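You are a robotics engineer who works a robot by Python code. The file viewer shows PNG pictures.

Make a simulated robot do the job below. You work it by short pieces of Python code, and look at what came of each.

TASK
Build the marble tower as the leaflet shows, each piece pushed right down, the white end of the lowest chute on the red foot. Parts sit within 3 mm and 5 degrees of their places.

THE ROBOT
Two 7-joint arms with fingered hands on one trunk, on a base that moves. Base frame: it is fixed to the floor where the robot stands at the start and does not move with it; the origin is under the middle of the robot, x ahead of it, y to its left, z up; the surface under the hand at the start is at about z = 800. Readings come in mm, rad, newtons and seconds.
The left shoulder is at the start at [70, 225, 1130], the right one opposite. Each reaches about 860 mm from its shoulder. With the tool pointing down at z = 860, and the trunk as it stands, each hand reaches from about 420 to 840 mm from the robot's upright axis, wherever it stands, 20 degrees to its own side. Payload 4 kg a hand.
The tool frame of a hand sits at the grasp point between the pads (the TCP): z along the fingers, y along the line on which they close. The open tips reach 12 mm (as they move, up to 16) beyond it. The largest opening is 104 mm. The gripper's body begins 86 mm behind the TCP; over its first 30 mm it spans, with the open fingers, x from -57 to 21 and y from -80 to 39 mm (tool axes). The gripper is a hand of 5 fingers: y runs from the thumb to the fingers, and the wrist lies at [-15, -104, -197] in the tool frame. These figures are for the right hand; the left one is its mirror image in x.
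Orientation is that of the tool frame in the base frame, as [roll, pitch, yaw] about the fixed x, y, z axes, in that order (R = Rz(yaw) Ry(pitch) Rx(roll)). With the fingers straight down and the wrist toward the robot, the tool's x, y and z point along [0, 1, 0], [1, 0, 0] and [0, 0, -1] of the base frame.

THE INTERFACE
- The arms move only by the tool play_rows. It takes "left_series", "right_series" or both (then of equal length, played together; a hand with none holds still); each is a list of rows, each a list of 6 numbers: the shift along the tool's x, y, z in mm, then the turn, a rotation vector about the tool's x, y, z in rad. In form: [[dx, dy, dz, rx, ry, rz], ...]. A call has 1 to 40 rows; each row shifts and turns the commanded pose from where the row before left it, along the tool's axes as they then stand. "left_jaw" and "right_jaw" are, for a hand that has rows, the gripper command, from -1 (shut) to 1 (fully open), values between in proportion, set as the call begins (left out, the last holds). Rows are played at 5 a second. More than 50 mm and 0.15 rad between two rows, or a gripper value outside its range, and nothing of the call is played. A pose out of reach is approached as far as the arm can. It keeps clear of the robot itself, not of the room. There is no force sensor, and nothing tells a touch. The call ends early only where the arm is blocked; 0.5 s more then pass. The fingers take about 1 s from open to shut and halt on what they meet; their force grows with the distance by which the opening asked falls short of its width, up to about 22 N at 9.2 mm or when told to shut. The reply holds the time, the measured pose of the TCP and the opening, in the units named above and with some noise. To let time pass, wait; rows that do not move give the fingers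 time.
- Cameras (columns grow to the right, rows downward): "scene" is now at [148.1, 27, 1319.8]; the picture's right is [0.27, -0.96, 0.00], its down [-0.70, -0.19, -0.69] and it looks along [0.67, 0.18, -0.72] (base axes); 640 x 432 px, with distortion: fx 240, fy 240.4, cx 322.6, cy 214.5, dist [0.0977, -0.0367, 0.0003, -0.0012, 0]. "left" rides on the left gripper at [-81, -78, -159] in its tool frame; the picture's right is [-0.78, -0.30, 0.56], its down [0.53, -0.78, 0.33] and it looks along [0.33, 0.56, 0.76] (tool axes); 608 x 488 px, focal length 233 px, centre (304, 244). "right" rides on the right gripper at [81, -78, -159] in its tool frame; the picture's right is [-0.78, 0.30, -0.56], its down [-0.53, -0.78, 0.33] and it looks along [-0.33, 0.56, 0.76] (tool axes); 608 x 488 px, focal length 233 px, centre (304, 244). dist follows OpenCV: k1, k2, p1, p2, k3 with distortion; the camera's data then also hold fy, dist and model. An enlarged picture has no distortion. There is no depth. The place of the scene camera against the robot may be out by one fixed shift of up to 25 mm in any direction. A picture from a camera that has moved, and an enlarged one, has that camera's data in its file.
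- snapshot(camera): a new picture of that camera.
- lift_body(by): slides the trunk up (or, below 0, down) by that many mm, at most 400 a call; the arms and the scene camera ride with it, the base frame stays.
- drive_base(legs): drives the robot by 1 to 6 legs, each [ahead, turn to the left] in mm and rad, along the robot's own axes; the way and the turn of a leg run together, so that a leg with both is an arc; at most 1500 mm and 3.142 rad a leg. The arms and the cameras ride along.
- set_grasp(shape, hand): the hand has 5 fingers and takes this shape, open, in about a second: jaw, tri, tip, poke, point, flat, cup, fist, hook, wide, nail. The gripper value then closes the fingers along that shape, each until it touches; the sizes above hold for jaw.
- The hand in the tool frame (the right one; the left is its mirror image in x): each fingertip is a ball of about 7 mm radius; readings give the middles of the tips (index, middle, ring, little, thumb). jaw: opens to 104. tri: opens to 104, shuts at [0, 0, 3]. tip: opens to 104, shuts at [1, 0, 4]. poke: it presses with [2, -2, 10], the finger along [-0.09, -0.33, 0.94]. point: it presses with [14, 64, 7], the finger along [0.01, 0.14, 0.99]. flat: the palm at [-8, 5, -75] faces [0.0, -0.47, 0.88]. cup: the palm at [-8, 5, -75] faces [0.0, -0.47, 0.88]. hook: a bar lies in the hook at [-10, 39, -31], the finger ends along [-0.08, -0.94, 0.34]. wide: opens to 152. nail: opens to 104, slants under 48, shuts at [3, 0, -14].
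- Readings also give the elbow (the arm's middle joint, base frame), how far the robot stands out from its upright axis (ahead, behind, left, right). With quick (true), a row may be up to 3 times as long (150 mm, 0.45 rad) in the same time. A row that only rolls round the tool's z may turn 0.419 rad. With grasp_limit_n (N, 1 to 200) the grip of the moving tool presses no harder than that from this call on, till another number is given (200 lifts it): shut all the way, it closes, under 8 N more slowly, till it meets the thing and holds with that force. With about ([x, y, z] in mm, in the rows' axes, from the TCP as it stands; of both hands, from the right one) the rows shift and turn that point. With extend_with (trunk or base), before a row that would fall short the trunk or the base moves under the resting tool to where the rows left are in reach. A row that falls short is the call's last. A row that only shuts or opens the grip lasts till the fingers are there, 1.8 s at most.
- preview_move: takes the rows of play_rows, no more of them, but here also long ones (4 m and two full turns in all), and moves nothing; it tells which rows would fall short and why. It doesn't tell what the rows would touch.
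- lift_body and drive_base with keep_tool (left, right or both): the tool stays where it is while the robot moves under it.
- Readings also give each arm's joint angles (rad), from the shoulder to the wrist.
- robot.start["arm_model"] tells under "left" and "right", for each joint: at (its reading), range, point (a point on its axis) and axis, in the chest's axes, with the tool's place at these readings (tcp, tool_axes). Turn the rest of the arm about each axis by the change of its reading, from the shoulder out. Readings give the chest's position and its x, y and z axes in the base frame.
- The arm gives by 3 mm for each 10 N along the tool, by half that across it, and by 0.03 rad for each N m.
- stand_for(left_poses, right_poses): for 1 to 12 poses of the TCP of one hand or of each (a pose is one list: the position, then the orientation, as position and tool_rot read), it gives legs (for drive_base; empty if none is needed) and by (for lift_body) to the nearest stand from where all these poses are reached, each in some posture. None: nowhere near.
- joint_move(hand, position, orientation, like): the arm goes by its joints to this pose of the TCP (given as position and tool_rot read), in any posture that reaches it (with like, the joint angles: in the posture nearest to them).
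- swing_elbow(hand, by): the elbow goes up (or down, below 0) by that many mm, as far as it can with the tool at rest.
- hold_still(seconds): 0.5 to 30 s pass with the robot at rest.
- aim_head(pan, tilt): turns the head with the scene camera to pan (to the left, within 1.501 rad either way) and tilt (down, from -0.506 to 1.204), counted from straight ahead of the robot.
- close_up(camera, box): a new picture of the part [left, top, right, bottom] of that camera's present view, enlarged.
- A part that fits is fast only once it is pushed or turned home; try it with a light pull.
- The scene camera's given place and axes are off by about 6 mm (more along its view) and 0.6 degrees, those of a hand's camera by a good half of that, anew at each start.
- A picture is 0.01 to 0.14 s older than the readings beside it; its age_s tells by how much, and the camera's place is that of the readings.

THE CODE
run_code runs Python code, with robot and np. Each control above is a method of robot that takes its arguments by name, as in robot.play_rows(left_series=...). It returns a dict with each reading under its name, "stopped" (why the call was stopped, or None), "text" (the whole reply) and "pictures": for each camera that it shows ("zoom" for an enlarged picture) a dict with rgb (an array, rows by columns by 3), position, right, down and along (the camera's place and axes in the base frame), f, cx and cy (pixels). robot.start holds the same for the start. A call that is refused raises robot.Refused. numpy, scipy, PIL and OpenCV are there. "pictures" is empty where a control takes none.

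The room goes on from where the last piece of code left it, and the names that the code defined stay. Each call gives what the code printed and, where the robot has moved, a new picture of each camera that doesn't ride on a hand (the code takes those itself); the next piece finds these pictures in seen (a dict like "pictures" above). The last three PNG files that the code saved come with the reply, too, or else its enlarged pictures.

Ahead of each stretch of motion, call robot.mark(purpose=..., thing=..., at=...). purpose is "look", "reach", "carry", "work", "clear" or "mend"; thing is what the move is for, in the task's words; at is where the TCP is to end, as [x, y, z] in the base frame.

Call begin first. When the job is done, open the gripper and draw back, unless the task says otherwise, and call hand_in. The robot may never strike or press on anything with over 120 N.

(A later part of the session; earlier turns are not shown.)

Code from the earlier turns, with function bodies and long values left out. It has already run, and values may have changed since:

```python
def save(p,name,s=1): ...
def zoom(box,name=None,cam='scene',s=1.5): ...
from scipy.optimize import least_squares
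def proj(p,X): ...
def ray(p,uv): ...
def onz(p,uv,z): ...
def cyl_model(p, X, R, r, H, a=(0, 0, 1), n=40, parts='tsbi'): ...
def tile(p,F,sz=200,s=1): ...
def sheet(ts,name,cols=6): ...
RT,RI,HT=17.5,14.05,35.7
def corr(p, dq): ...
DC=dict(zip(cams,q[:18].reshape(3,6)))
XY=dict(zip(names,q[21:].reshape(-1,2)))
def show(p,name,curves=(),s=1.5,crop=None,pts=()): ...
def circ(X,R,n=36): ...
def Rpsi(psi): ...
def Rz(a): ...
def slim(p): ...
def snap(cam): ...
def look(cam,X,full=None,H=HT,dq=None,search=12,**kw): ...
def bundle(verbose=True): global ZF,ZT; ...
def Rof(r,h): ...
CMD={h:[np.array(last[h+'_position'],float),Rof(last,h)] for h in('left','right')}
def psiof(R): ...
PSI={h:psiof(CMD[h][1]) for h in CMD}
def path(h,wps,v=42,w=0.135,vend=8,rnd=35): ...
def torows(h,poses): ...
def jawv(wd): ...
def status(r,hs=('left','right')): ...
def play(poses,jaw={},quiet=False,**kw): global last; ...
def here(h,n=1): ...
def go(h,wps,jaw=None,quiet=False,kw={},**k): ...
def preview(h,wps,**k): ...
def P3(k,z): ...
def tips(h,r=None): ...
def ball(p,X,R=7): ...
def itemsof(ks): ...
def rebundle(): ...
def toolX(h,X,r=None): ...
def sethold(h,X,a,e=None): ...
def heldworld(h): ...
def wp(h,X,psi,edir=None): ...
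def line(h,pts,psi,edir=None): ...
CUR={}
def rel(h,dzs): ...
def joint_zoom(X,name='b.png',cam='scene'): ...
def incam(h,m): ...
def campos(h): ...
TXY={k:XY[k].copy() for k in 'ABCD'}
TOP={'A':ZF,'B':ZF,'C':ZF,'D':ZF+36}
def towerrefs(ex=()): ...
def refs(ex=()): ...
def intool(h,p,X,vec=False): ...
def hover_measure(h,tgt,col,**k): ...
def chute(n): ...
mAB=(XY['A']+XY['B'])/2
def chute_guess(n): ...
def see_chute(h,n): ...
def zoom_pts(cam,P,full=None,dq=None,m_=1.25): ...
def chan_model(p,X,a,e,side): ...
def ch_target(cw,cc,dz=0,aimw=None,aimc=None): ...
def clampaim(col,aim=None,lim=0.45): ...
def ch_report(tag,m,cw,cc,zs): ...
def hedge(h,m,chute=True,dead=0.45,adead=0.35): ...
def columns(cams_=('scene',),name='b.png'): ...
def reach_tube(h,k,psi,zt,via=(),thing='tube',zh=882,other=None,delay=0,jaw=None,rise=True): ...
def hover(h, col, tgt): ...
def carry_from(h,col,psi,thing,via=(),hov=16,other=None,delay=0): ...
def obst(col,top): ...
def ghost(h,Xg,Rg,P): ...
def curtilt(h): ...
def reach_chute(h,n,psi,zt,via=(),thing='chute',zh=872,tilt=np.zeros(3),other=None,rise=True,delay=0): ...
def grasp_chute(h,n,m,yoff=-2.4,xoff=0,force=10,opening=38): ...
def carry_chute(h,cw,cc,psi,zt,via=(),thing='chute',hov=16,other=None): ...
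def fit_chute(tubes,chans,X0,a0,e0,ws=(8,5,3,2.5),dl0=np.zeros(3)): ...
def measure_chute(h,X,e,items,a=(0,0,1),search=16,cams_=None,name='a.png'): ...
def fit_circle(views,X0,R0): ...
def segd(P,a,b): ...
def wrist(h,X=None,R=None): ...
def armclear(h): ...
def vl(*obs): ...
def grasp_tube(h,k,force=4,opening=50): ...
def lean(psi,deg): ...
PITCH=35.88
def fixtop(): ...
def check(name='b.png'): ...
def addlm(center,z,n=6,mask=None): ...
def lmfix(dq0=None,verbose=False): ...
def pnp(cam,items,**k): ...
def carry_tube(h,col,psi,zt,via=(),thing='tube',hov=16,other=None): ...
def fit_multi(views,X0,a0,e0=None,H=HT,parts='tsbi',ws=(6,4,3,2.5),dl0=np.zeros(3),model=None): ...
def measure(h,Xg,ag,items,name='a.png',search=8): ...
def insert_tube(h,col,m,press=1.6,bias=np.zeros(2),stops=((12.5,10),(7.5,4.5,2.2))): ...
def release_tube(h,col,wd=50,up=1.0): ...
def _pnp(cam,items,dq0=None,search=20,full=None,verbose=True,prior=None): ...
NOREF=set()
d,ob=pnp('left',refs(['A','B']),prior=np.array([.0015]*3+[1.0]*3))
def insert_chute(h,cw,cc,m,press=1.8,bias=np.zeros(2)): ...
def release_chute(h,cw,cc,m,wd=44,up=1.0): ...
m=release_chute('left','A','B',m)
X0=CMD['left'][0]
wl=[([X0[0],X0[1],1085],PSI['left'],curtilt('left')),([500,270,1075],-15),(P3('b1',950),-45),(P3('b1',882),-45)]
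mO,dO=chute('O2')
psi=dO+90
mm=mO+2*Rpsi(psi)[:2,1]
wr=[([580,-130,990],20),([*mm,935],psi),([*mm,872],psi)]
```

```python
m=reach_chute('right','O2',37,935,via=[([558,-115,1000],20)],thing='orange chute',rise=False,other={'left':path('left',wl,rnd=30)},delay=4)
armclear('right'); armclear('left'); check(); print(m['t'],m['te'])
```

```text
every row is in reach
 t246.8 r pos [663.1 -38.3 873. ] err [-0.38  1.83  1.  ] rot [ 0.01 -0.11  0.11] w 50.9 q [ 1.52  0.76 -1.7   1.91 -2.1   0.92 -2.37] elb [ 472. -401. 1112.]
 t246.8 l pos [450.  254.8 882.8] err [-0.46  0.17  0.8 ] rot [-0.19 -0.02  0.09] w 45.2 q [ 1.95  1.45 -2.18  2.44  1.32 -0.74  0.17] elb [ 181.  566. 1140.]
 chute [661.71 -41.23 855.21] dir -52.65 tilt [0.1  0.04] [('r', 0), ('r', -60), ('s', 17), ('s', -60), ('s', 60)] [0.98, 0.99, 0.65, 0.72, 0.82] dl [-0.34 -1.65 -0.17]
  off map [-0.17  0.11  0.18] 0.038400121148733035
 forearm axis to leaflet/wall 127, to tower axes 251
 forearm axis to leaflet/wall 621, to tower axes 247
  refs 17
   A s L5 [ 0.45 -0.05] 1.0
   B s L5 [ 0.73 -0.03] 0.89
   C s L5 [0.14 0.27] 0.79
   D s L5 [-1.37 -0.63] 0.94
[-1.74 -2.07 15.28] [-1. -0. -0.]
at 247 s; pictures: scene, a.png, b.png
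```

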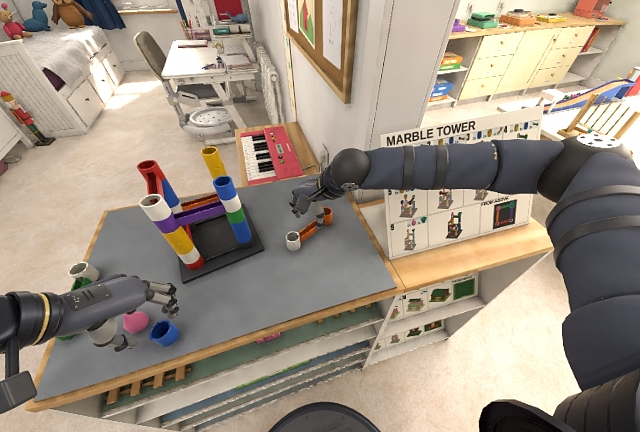

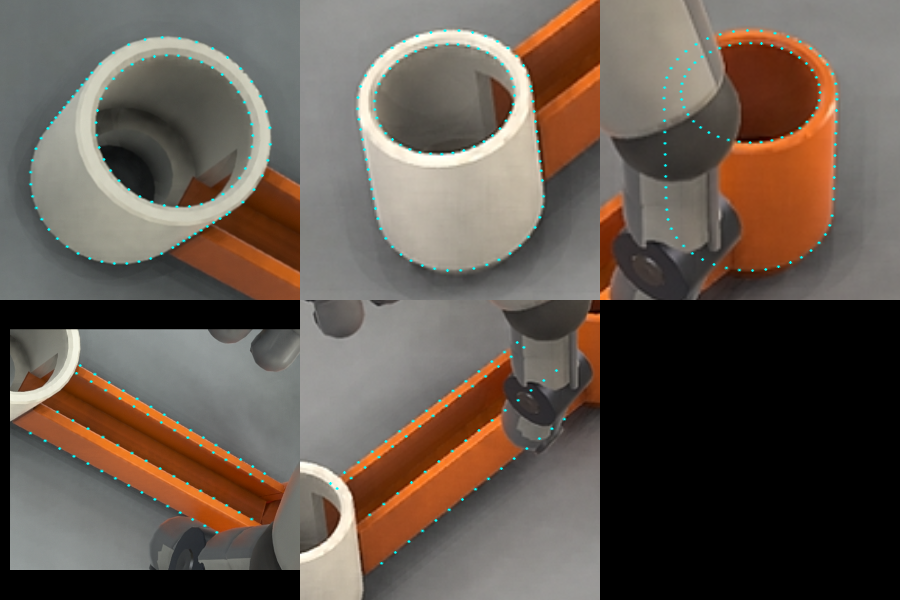

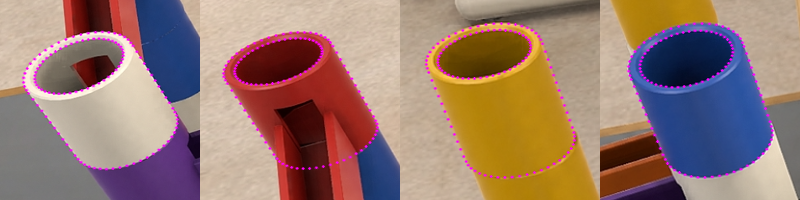

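```python
mm=(XY['B']+XY['C'])/2
tx=preview('right',[([*mO,834],37),([*mO,1085],35),([*mm,1088],19.7),([*mm,1038],19.7)],v=49); print(tx); assert tx.startswith('every')
m=grasp_chute('right','O2',m,yoff=-3.0)
m=carry_chute('right','B','C',20,1090,thing='orange chute'); armclear('right')
```

```text
every row is in reach
right fingertips at the last pose, as now bent (base frame): [[767.0, 240.0, 1033.0], [774.0, 224.0, 1033.0], [742.0, 195.0, 1092.0], [745.0, 184.0, 1099.0], [708.0, 210.0, 1034.0]]
 move [  1.81  -0.89 -36.28] -0.009729583377279027
 t249.8 r pos [664.6 -39.5 835. ] err [-0.68  1.51 -0.72] rot [-0.06  0.07  0.06] w 16.3 q [ 1.45  0.75 -1.72  1.87 -2.18  0.87 -2.35] elb [ 474. -398. 1095.]
[[8.4, 13.1, 4.1], [-9.8, 13.3, 4.3], [-25.9, -6.8, -57.8], [-36.5, -8.4, -63.5], [-0.4, -17.4, 3.5]]
 chute [660.1  -41.96 855.93] dir -52.42 tilt [0.18 0.05] [('r', 0), ('r', -60), ('s', 18), ('s', -60), ('s', 60)] [0.99, 0.98, 0.56, 0.55, 0.66] dl [ 0.22 -1.15  0.6 ]
every row is in reach 19.337409740278844
 t253.9 r pos [ 744.6  222.3 1059.2] err [-0.88  0.88 -0.12] rot [0.09 0.12 0.15] w 16.2 q [ 1.84 -0.2  -1.6   0.81 -1.78  1.23 -2.31] elb [ 496.  -97. 1212.]
 chute [ 740.83  221.88 1079.35] dir -74.19 tilt [0.29 0.22] [('r', 2), ('r', -60), ('s', 17), ('s', -60), ('s', 60)] [0.94, 0.79, 0.76, 0.52, 0.78] dl [-0.11  0.17  0.77]
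 chute [ 740.91  221.86 1079.25] dir -74.17 tilt [0.25 0.2 ] [('r', 2), ('r', -60), ('s', 17), ('s', -60), ('s', 60)] [0.93, 0.8, 0.77, 0.51, 0.82] dl [-0.21  0.17  0.93]
  hover w [ 4.48  0.95 15.61] c [-3.05 -1.48 15.88]
 forearm axis to leaflet/wall 274, to tower axes 224
at 254 s; pictures: scene, a.png
```

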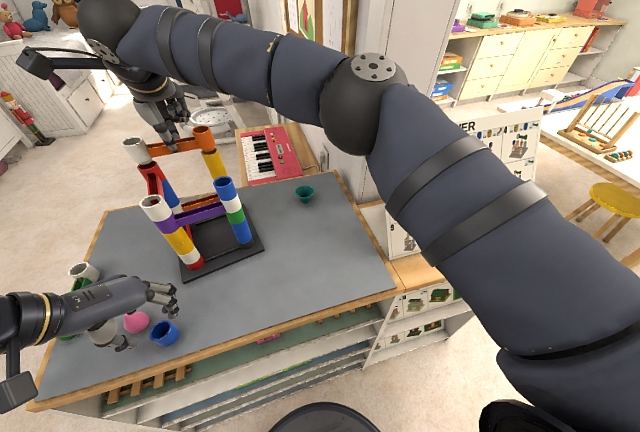

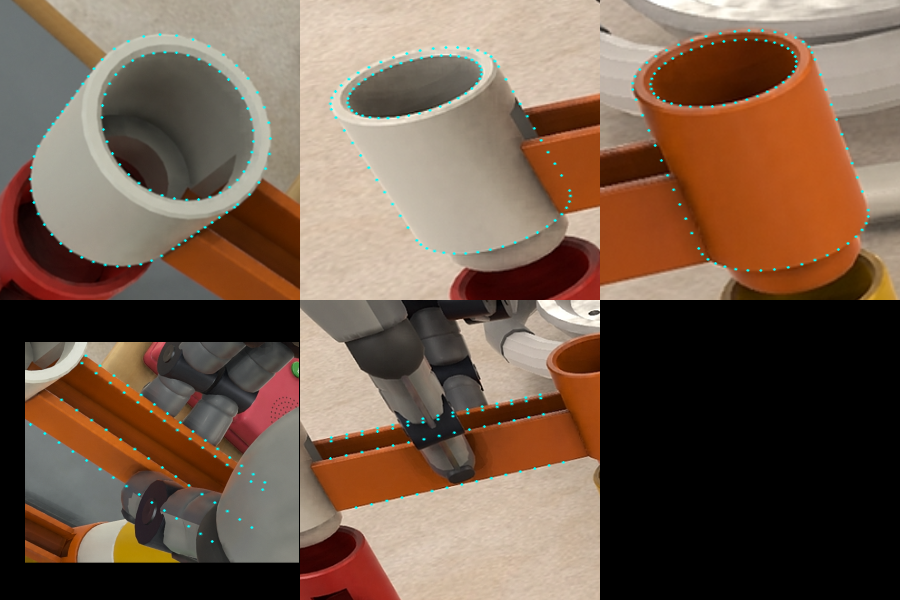

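```python
robot.mark(purpose='work',thing='orange chute',at=[743,222,1043])
m=insert_chute('right','B','C',m)
```

```text
chute [ 740.04  221.1  1074.43] dir -70.58 tilt [0.17 0.24] [('r', 1), ('r', -60), ('s', 17), ('s', -60), ('s', 60)] [0.94, 0.78, 0.76, 0.42, 0.82] dl [-0.1   0.27  0.4 ]
  at 10.5 w [ 0.03 -0.95 10.86] c [-0.34 -1.1  11.22]
 chute [ 740.73  221.21 1064.69] dir -69.74 tilt [ 0.41 -0.06] [('r', 1), ('r', -60), ('s', 17), ('s', -60), ('s', 60)] [0.95, 0.79, 0.71, 0.43, 0.83] dl [-0.61  0.16 -0.33]
  at 2.2 w [-0.1  -1.14  1.51] c [ 1.18 -0.7   1.09]
 chute [ 740.33  221.58 1063.52] dir -70.29 tilt [0.43 0.17] [('r', 1), ('r', -60), ('s', 16), ('s', -60), ('s', 60)] [0.94, 0.81, 0.71, 0.44, 0.8] dl [-0.32  0.13 -0.09]
  pressed w [ 0.04 -0.57  0.12] c [ 0.23 -0.52  0.15]
at 256 s; pictures: scene, a.png
```

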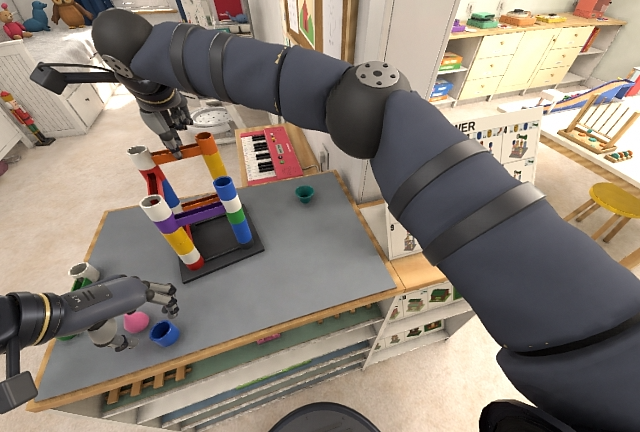

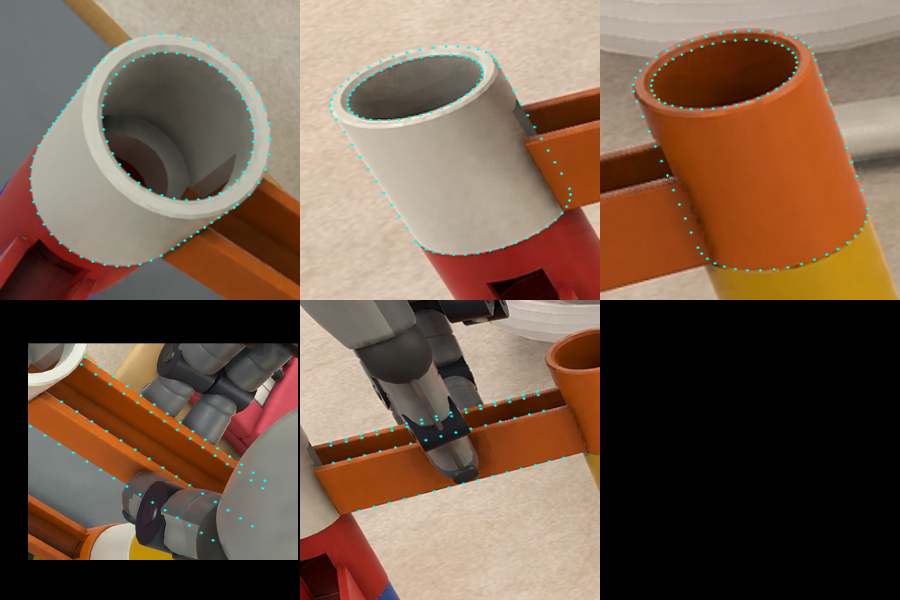

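```python
robot.mark(purpose='clear',thing='orange chute',at=[690,-80,985])
m=release_chute('right','B','C',m)
h='right'; X0=CMD[h][0]; wr=[([X0[0],X0[1],1115],PSI[h],curtilt(h)),([705,10,1105],14),([690,-80,985],10)]
tx=preview(h,wr); print(tx.split('\n')[0]); assert tx.startswith('every')
go(h,wr,rnd=25); armclear(h); check()
robot.mark(purpose='reach',thing='blue tube',at=[*map(float,XY['b1']),844])
f=grasp_tube('left','b1')
```

```text
chute [ 739.99  221.54 1063.31] dir -69.95 tilt [0.35 0.06] [('r', 1), ('r', -60), ('s', 16), ('s', -60), ('s', 60)] [0.95, 0.78, 0.69, 0.38, 0.79] dl [-0.32  0.03  0.02]
  released w [-0.63 -0.74 -0.02] c [ 0.23 -0.44 -0.14]
every row is in reach
 t261.2 r pos [690.3 -81.  984.1] err [ 0.3 -1.  -0.9] rot [ 0.08 -0.14  0.32] w 44.9 q [ 1.8   0.77 -1.69  1.91 -1.99  1.25 -1.99] elb [ 469. -400. 1184.]
 forearm axis to leaflet/wall 180, to tower axes 291
  refs 18
   A s L5 [ 0.63 -0.09] 0.99
   B s L6 [-0.57 -0.74] 0.84
   C s L6 [ 0.01 -0.6 ] 0.69
   D s L5 [-1.18 -0.71] 0.98
 tube at [449.81 254.92 855.75] map [450.46 254.63] move [  2.19  -1.22 -37.97] 0.97
 t263.8 l pos [453.1 254.1 844.8] err [0.46 0.69 0.77] rot [-0.19 -0.02  0.09] w 28.0 q [ 1.75  1.4  -2.14  2.4   1.16 -0.65  0.23] elb [ 196.  562. 1131.]
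 in hand [ -2.26  -2.47 -10.6 ] tilt [-0.25 -1.06] 0.88 [[-8.0, 18.8, 3.9], [7.9, 20.7, 4.0], [24.7, -7.5, -55.8], [36.6, -7.1, -62.4], [0.3, -24.5, 2.9]]
at 264 s; pictures: scene, a.png, b.png, g.png
```

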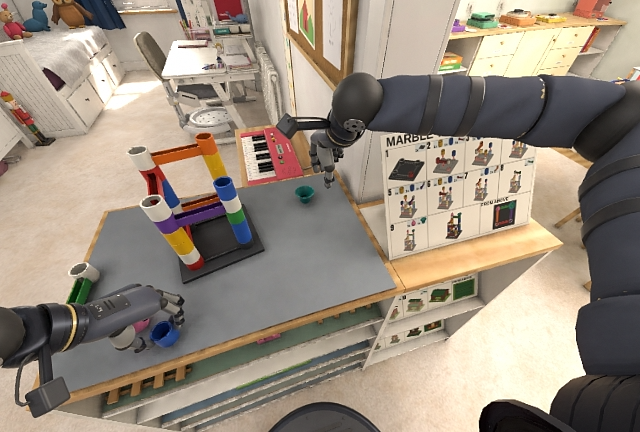

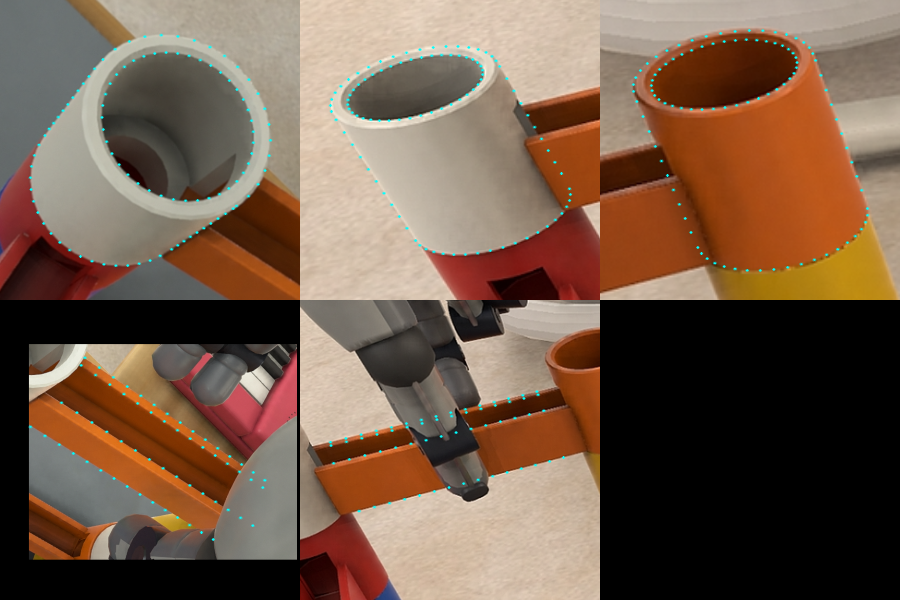

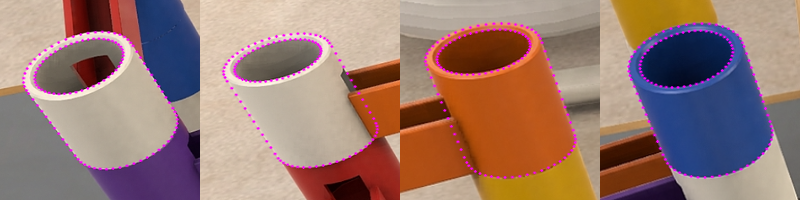

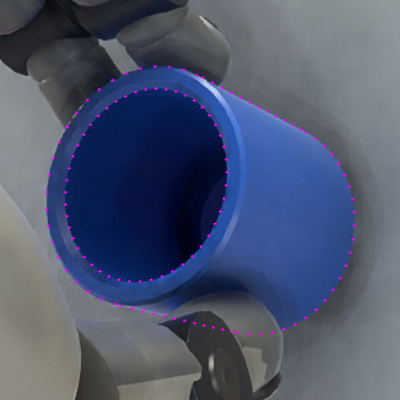

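```python
m=carry_tube('left','D',-40,950,via=[([505,190,1098],-42)],thing='blue tube'); armclear('left')
```

```text
every row is in reach
 t267.1 l pos [ 653.7  126.3 1068.3] err [ 2.99  2.1  -0.3 ] rot [-0.19  0.01 -0.09] w 26.8 q [ 2.03  0.66 -1.77  1.72  1.79 -0.95  0.28] elb [ 384.  448. 1247.]
 meas [ 649.06  125.91 1078.33] tilt [-0.01 -1.8 ] [('l', 3, 0.88), ('s', 21, 0.91)] dl [-0.05  0.12 -0.05]
 hover off [ 2.22  0.92 -1.18]
 forearm axis to leaflet/wall 449, to tower axes 241
at 267 s; pictures: scene, a.png
```

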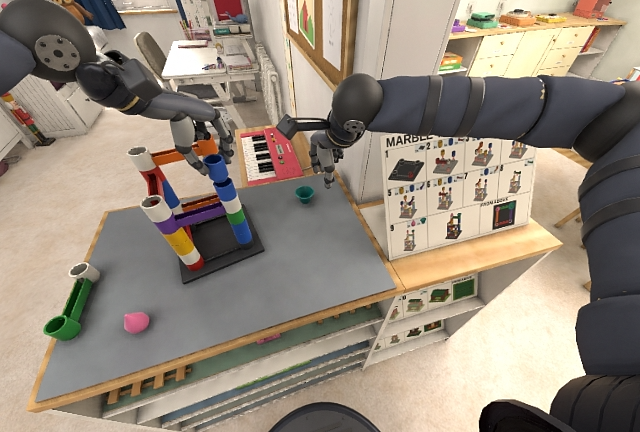

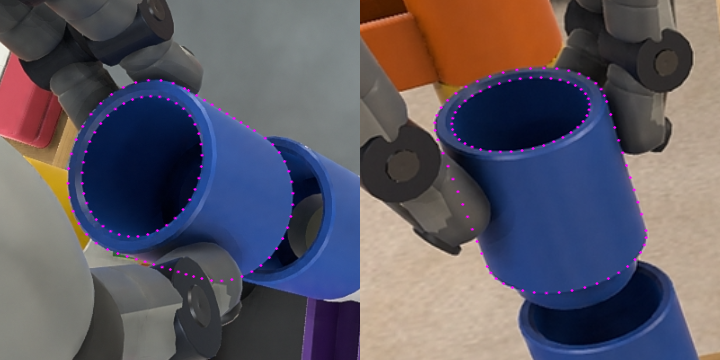

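```python
robot.mark(purpose='work',thing='blue tube',at=[*map(float,XY['D']),1052])
m=insert_tube('left','D',m,bias=0.2*CMD['left'][1][:2,1],stops=((13,11.5,10.5),(7.5,4.5,2.2)))
robot.mark(purpose='clear',thing='blue tube',at=[*map(float,XY['D']),1110])
NOREF.add('D'); m=release_tube('left','D'); NOREF.clear(); check()
```

```text
meas [ 647.53  125.02 1074.24] tilt [0.31 0.06] [('l', 3, 0.9), ('s', 21, 0.88)] dl [-0.03  0.17  0.09]
 at 10.5 is 10.85 [0.65 0.12]
 meas [ 647.08  124.95 1066.12] tilt [0.26 0.11] [('l', 2, 0.88), ('s', 21, 0.89)] dl [-0.05  0.48 -0.03]
 at 2.2 is 2.73 [0.19 0.05]
 meas [ 646.05  124.   1063.52] tilt [ 0.19 -0.19] [('l', 2, 0.82), ('s', 21, 0.84)] dl [-0.32  0.49  0.04]
 pressed: is 0.13 [-1.28 -1.29]
 meas [ 646.64  124.33 1063.2 ] tilt [ 0.2  -0.06] [('l', 1, 0.85), ('s', 21, 0.89)] dl [-0.68  0.55 -0.15]
 released: is -0.19 [-0.69 -0.96]
  refs 21
   A s L5 [ 0.8  -0.17] 0.95
   B s L6 [-0.76 -1.08] 0.64
   D s L6 [-0.89 -1.05] 0.92
at 272 s; pictures: scene, a.png, b.png
```

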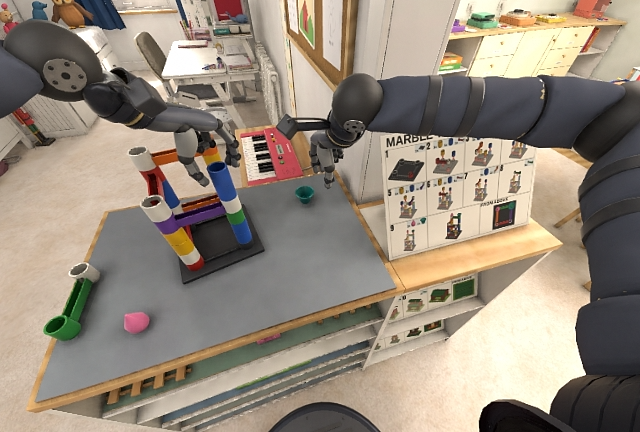

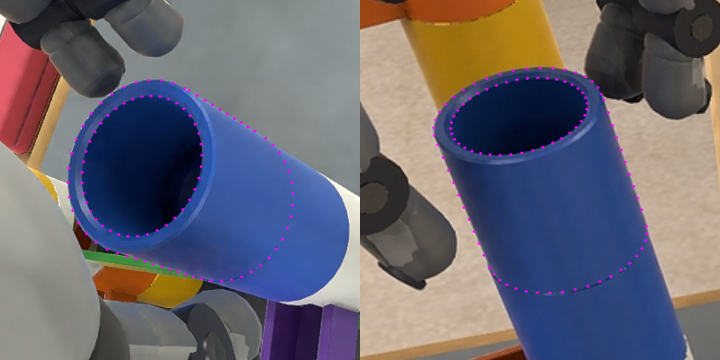

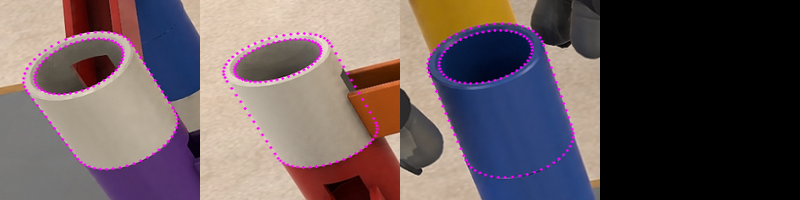

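```python
X0=CMD['left'][0]
m=reach_chute('left','G1',-82,950,via=[([X0[0],X0[1],1112],PSI['left'],curtilt('left')),([550,310,1105],-62)],thing='green chute',rise=False); check()
assert np.linalg.norm(m['X']-chute_guess('G1')[0])<3
m=grasp_chute('left','G1',m)
```

```text
every row is in reach
 t275.1 l pos [553.7 452.2 872.3] err [0.09 1.95 0.3 ] rot [-0.3   0.25 -0.08] w 51.5 q [ 1.52  1.25 -1.7   1.4   2.25 -1.32 -1.52] elb [ 246.  556. 1126.]
 chute [555.04 455.4  856.31] dir -171.78 tilt [0.02 0.13] [('l', 0), ('l', 60), ('s', 18), ('s', 60)] [0.98, 0.37, 0.86, 0.32] dl [-0.89 -0.32 -0.51]
  off map [1.71 3.18 1.28] 0.12364409601477178
  refs 18
   A s L5 [ 0.7  -0.18] 0.99
   B s L6 [-0.67 -0.85] 0.86
   C s L6 [-0.32 -0.68] 0.72
   D s L6 [-1.01 -1.01] 0.91
Traceback (most recent call last):
  File "code94", line 3, in <module>
    assert np.linalg.norm(m['X']-chute_guess('G1')[0])<3
           ^^^^^^^^^^^^^^^^^^^^^^^^^^^^^^^^^^^^^^^^^^^^^
AssertionError
at 275 s; pictures: scene, a.png, b.png
```

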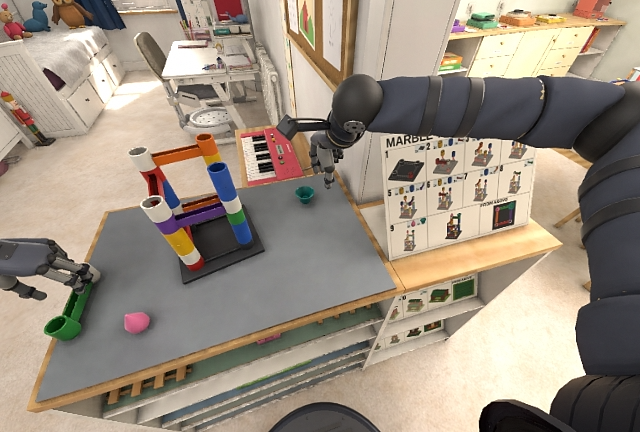

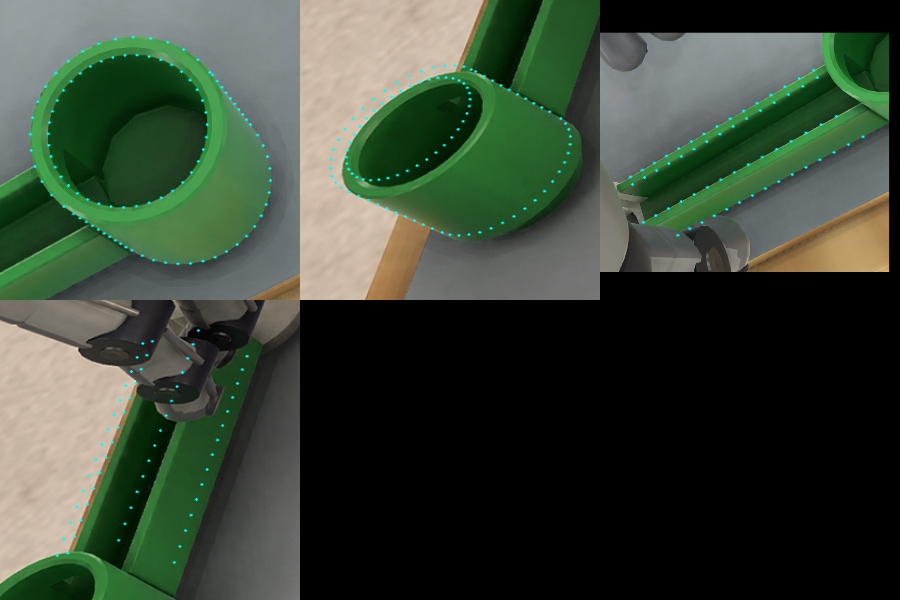

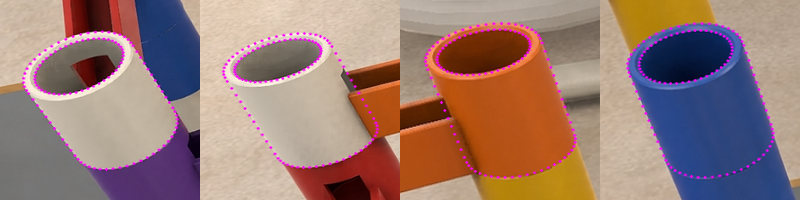

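```python
def measure_chute(h,X,e,items,a=(0,0,1),search=16,cams_=None,name='a.png'):
    X=np.array(X,float); e=np.array(e,float); a=np.array(a,float); tubes=[]; fulls={}; sh={}; ss={}; info=[]
    for c in cams_ or (h,'scene'):
        fulls[c]=full=snap(c); d,ob=pnp(c,items,full=full,search=12,verbose=False,prior=np.array([.0015]*3+[1.0]*3)); CUR[c]=d; info.append((c[0],len(ob)))
        if c=='scene': DC[c]=d
        for o in(-60,60):
            f=look(c,X+o*e,full,dq=d,a=a,search=search,free='d' if c=='scene' else 'da',dsearch=(1,) if c=='scene' else (.99,1,1.01))
            if f is not None and f['inl']>0.5:
                tubes.append((f['p'],o)); info.append((c[0],o))
                if c!='scene' and f['inl']>0.7: a=f['a']; e=e-a*(a@e); e/=np.linalg.norm(e)
                (ss if c=='scene' else sh)[o]=f
    dl=np.zeros(3); both=[o for o in sh if o in ss]; pt={o:f['X'] for o,f in sh.items()}
    for o,f in ss.items():
        ref=sh[o]['X'] if o in sh else (list(sh.values())[0]['X']+(o-list(sh)[0])*e if sh else f['X'])
        d=ray(f['p'],f['uv']); Xs=f['p']['position']+d*((ref-f['p']['position'])@d)
        if o in sh: dl=sh[o]['X']-Xs
        pt[o]=Xs
    if len(pt)==2: X=(pt[60]+pt[-60])/2; e2=pt[60]-pt[-60]; e2[2]=e[2]*120; e=e2/np.linalg.norm(e2)
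    elif len(pt)==1: o=list(pt)[0]; X=pt[o]-o*e
    chans=[zoom_pts(c,chan_model(None,X,a,e,1)[0],fulls[c]) for c in fulls]
    m=fit_chute(tubes,chans,X,a,e,dl0=dl); m=fit_chute(tubes,chans,m['X'],m['a'],m['e'],ws=(5,3,2.5),dl0=m['dl']); sheet(m['tiles'],name,3)
    p=corr(fulls[h],CUR[h]) if h in fulls else None
    m['dir']=np.degrees(np.arctan2(m['e'][1],m['e'][0])); m['w']=m['X']-60*m['e']; m['c']=m['X']+60*m['e']
    print(' chute',m['X'],'dir %.2f'%m['dir'],'tilt',m['a'][:2]*57.3,info,m['inl'],'dl',m['dl'])
    if p is not None:
        m['t']=intool(h,p,m['X']+m['dl']); m['te']=intool(h,p,m['e'],True); m['ta']=intool(h,p,m['a'],True)
    return m
X,e=chute_guess('G1'); m=measure_chute('left',X,e,refs(['G1w','G1c']),search=24); print(m['X']-X,m['t'])
assert np.linalg.norm(m['X']-X)<3
m=grasp_chute('left','G1',m)
m=carry_chute('left','C','D',-70,1000,via=[([585,395,1125],-78)],thing='green chute'); armclear('left')
```

```text
chute [553.55 452.6  854.56] dir -171.84 tilt [0.17 0.07] [('l', 0), ('l', 60), ('s', 18), ('s', 60)] [0.95, 0.94, 0.87, 0.75] dl [0.67 2.35 0.9 ]
[ 0.22  0.37 -0.47] [ 0.47 -1.13 17.54]
 move [  0.72  -1.13 -38.54] -0.004113899702971935
 t277.8 l pos [553.9 449.6 832.8] err [-0.43  0.49 -0.66] rot [-0.3   0.25 -0.07] w 15.9 q [ 1.48  1.22 -1.76  1.37  2.28 -1.24 -1.59] elb [ 258.  550. 1115.]
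[[-8.4, 11.9, 4.3], [9.3, 12.7, 4.0], [24.7, -6.7, -57.0], [36.1, -8.0, -61.3], [-0.3, -18.4, 2.5]]
 chute [553.46 453.15 854.64] dir -171.86 tilt [0.13 0.11] [('l', 0), ('l', 60), ('s', 20), ('s', 60)] [0.96, 0.94, 0.5, 0.58] dl [1.32 1.08 0.38]
every row is in reach -70.27423139328465
 t281.7 l pos [ 705.4  142.5 1095.2] err [0.09 1.   1.  ] rot [0.1  0.38 0.16] w 13.9 q [ 1.91  0.5  -1.65  1.19  2.19 -1.24 -0.64] elb [ 423.  403. 1227.]
 chute [ 704.22  144.87 1116.38] dir -161.07 tilt [-1.58 -1.56] [('l', 1), ('l', 60), ('s', 21), ('s', 60)] [0.91, 0.93, 0.42, 0.33] dl [-0.12  0.2  -0.39]
 chute [ 704.18  144.81 1116.4 ] dir -161.10 tilt [-1.6  -1.51] [('l', 1), ('l', 60), ('s', 21), ('s', 60)] [0.9, 0.91, 0.42, 0.38] dl [-0.07  0.26 -0.38]
  hover w [ 0.57 -1.38 19.11] c [ 0.11  0.09 14.9 ]
 forearm axis to leaflet/wall 452, to tower axes 234
at 282 s; pictures: scene, a.png
```

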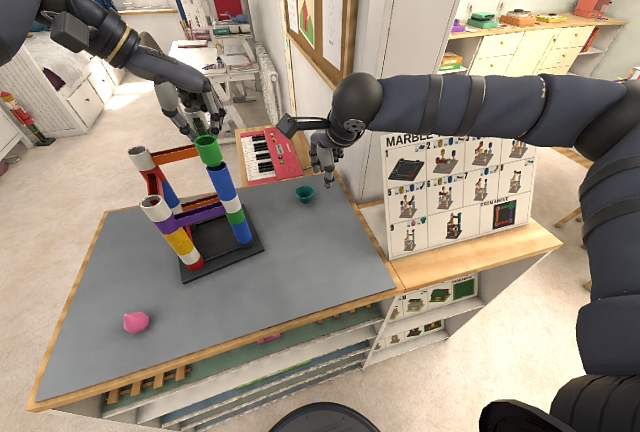

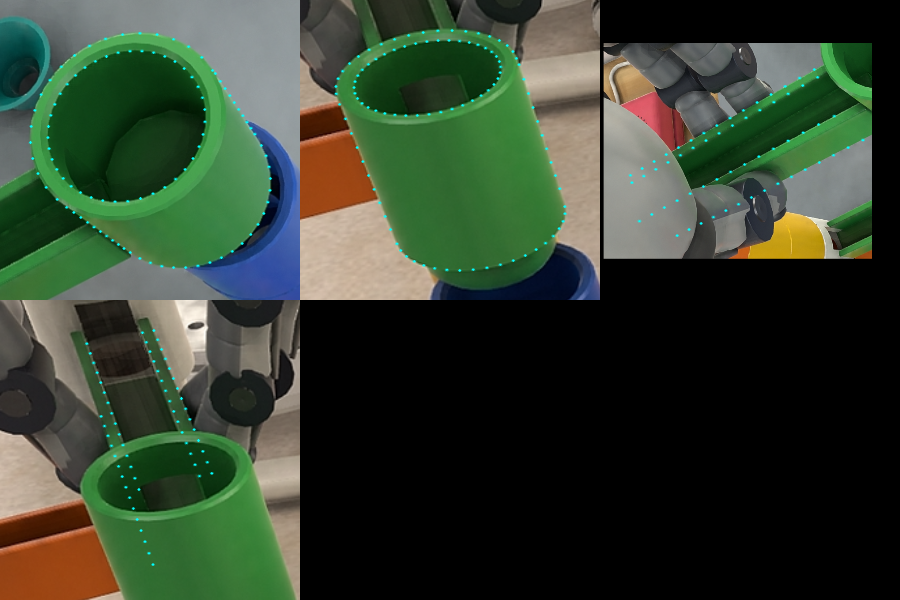

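```python
robot.mark(purpose='work',thing='green chute',at=[704,143,1077])
m=insert_chute('left','C','D',m); z=zoom([150,105,256,177],'b.png')
```

```text
chute [ 704.52  145.47 1109.06] dir -160.05 tilt [-0.25  0.25] [('l', 1), ('l', 60), ('s', 21), ('s', 60)] [0.88, 0.85, 0.42, 0.53] dl [-0.08  0.14 -0.73]
  at 10.5 w [0.58 0.32 9.95] c [ 0.78 -0.29  9.64]
 chute [ 705.38  145.23 1100.95] dir -160.40 tilt [ 1.8  -0.02] [('l', 1), ('l', 60), ('s', 20), ('s', 60)] [0.87, 0.89, 0.4, 0.47] dl [-0.16  0.16 -0.49]
  at 2.2 w [ 1.55 -0.27 -0.09] c [ 1.55 -0.18  3.45]
 chute [ 704.17  145.1  1099.12] dir -159.00 tilt [0.04 0.09] [('l', 1), ('l', 60), ('s', 19), ('s', 60)] [0.85, 0.91, 0.39, 0.51] dl [-0.5   0.05 -0.73]
  pressed w [-0.15  0.99 -0.22] c [ 0.82 -1.69 -0.08]
at 285 s; pictures: scene, a.png, b.png
```

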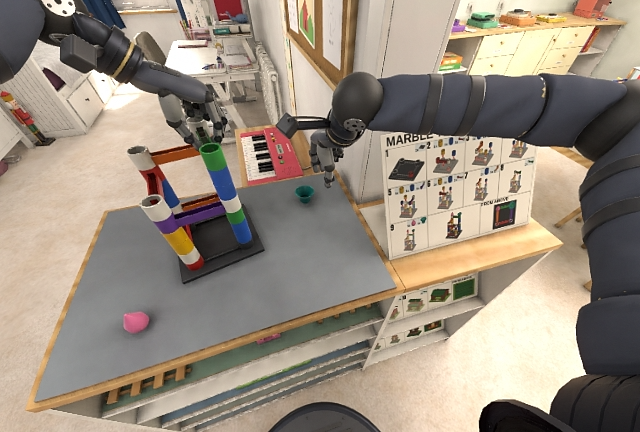

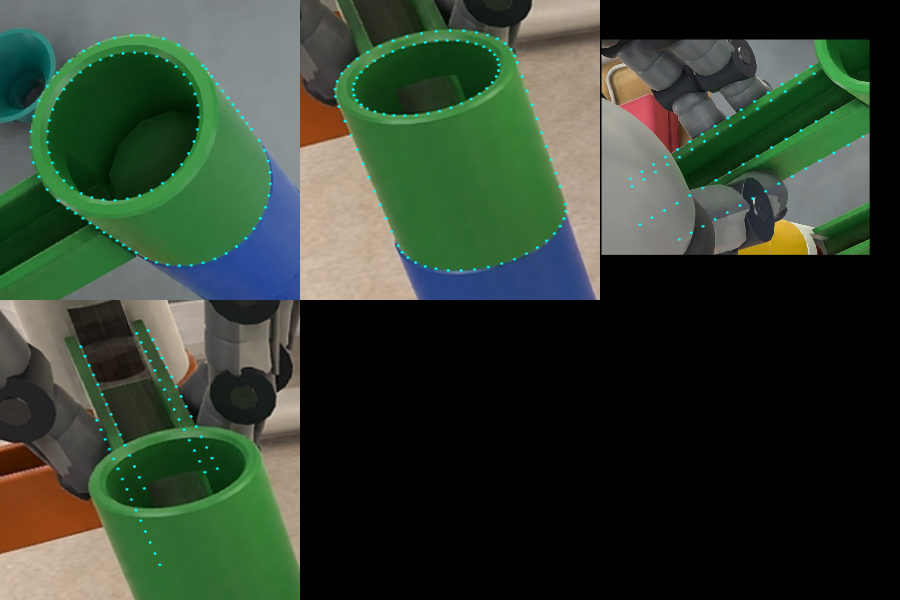

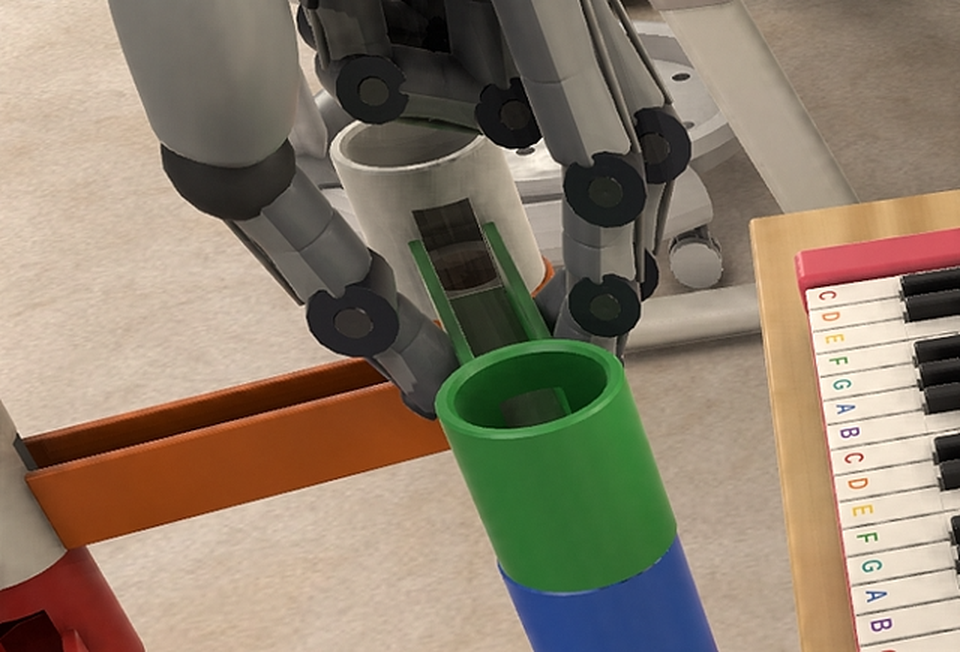

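```python
f=look('scene',m['w'],dq=CUR['scene'],free='',search=30,parts='tsi'); print(f['inl'],f['X'],m['w'])
print('if seated',onz(f['p'],f['uv'],TOP['C']+PITCH)[:2]-XY['C'])
d=ray(f['p'],f['uv']); s=np.arange(400,700,0.05); P=f['p']['position']+s[:,None]*d; i=np.argmin(abs(np.linalg.norm(P-m['c'],axis=1)-120)+(s<480)*99); print('at 120 from the green end',P[i]-P3('C',TOP['C']+PITCH))
u=proj(f['p'],f['X']-[0,0,25])[0].astype(int)
show(f['p'],'a.png',[cyl_model(f['p'],f['X'],RT,RI,HT)[0],circ(np.r_[TXY['C'],TOP['C']],17.5,60)],s=4,crop=(u[0]-130,u[1]-120,u[0]+130,u[1]+120))
show(f['p'],'b.png',[],s=4,crop=(u[0]-130,u[1]-120,u[0]+130,u[1]+120))
pr=snap('right'); save(pr,'c.png',1.5)
```

```text
0.54375 [ 760.45  166.4  1099.47] [ 760.18  166.6  1099.05]
if seated [0.56 0.94]
at 120 from the green end [-0.07  0.72  0.28]
at 285 s; pictures: a.png, b.png, c.png
```

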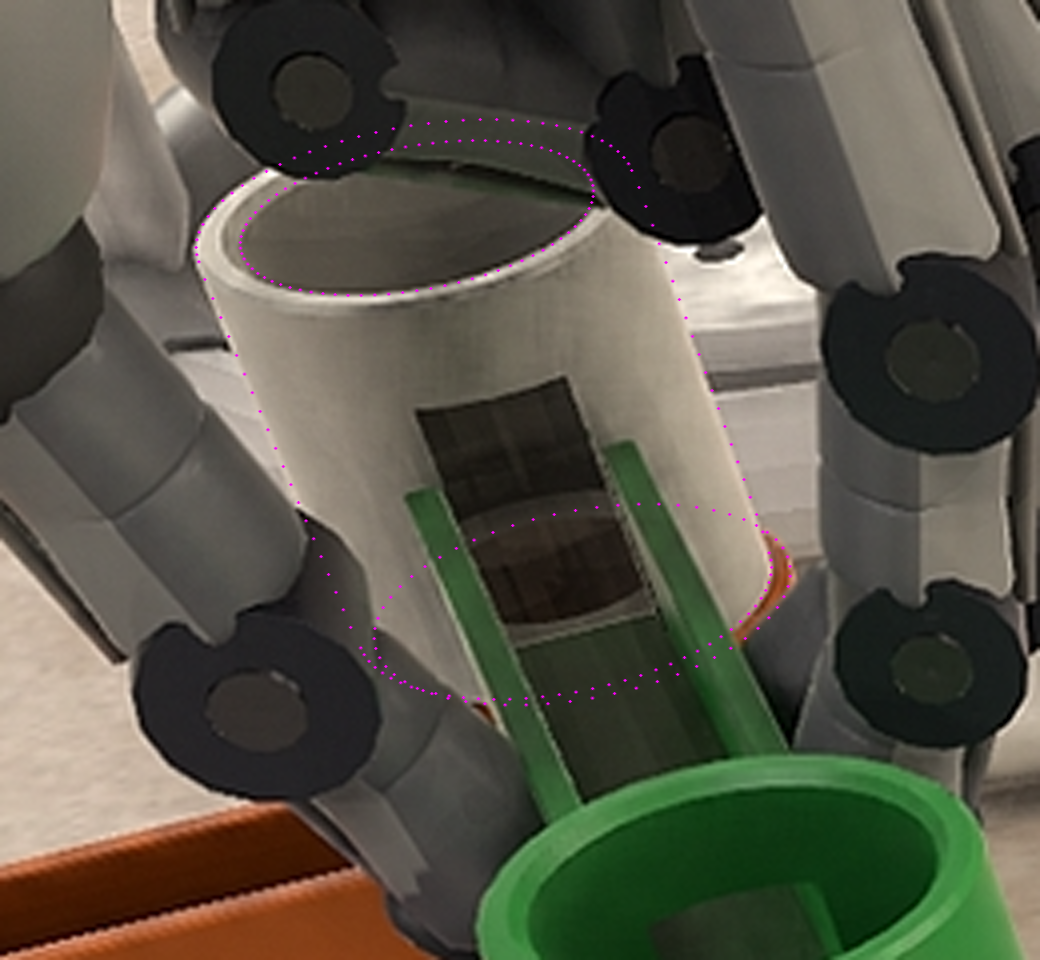

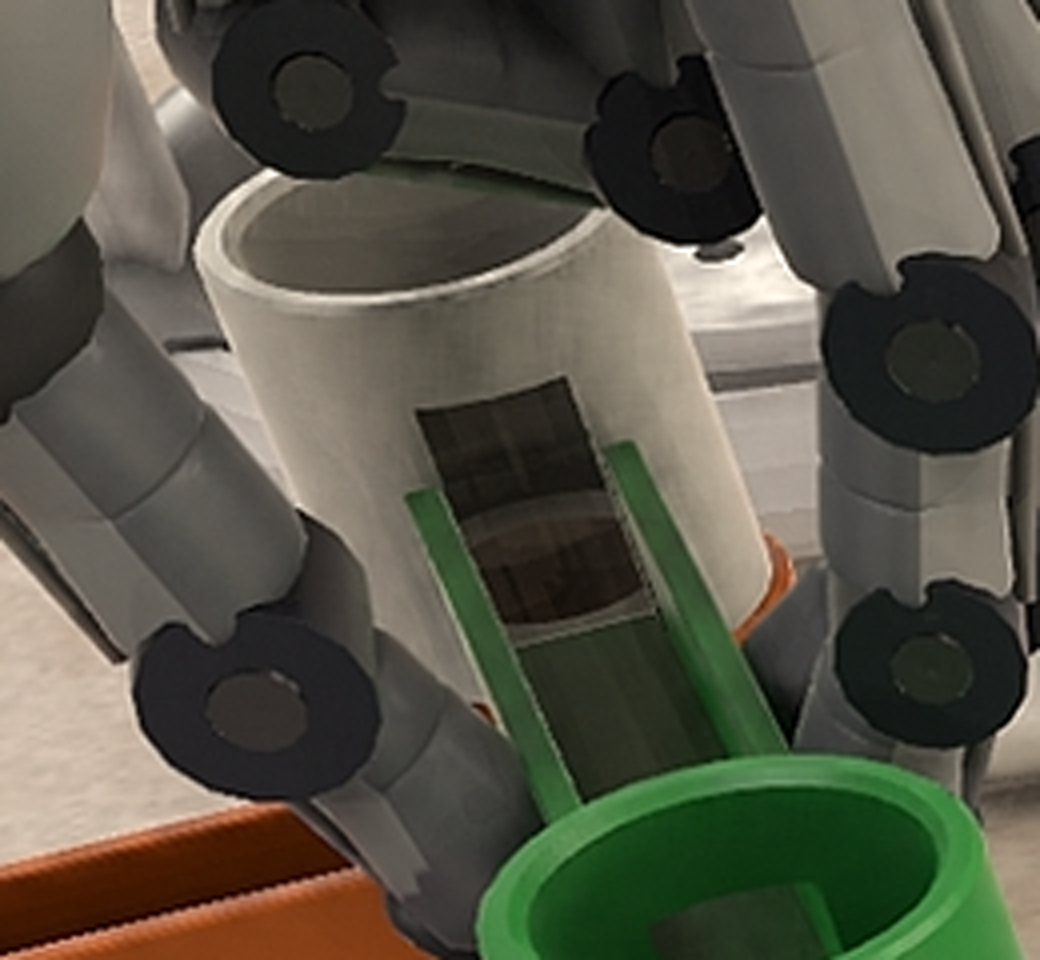

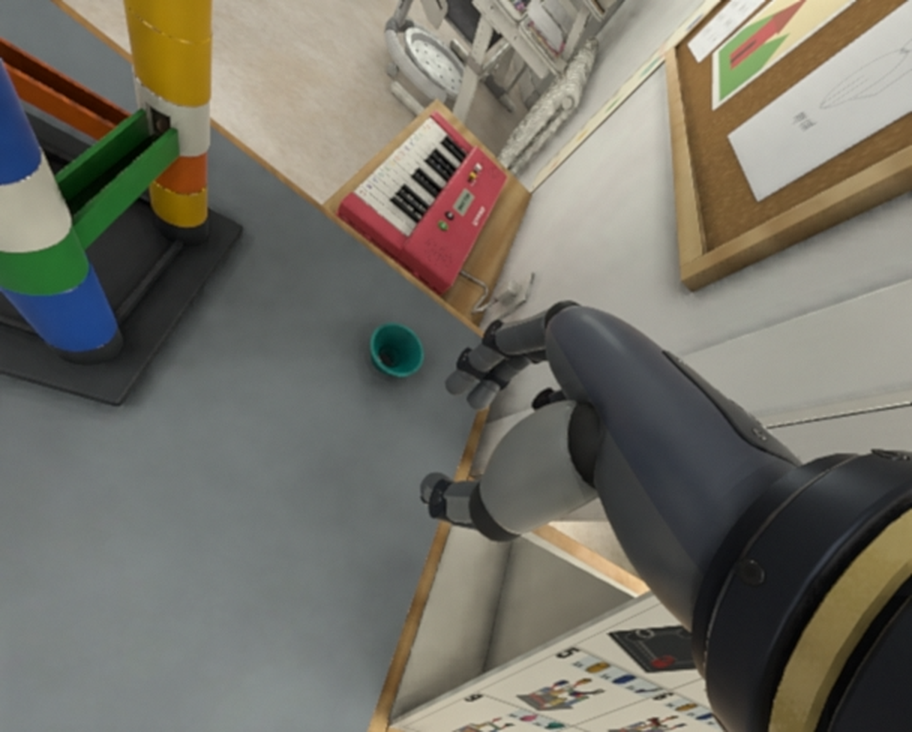

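```python
h='left'; X,R=CMD[h]; dy=-1.2; R2=Rz(np.radians(dy))@R; ps=PSI[h]+dy
play({h:[(X+[0,0,1.8],R,PSI[h]),(X+[-0.2,0.1,1.8],R2,ps),(X+[-0.2,0.1,0.6],R2,ps)]},quiet=True)
m=measure_chute(h,m['X'],m['e'],refs(['C','D'])); ch_report('turned',m,'C','D',TOP['C']+PITCH)
f=look('scene',m['w'],dq=CUR['scene'],free='',search=20,parts='tsi'); print(f['inl'],'far end if seated',onz(f['p'],f['uv'],TOP['C']+PITCH)[:2]-XY['C'])
```

```text
chute [ 703.22  144.41 1099.34] dir -159.58 tilt [-0.03 -0.04] [('l', 1), ('l', 60), ('s', 20), ('s', -60), ('s', 60)] [0.84, 0.5, 0.9, 0.38, 0.53] dl [ 0.08  0.22 -0.66]
  turned w [-0.88 -0.28  0.12] c [-0.34 -1.81  0.02]
0.55 far end if seated [ 0.13 -0.18]
at 286 s; pictures: scene, a.png
```

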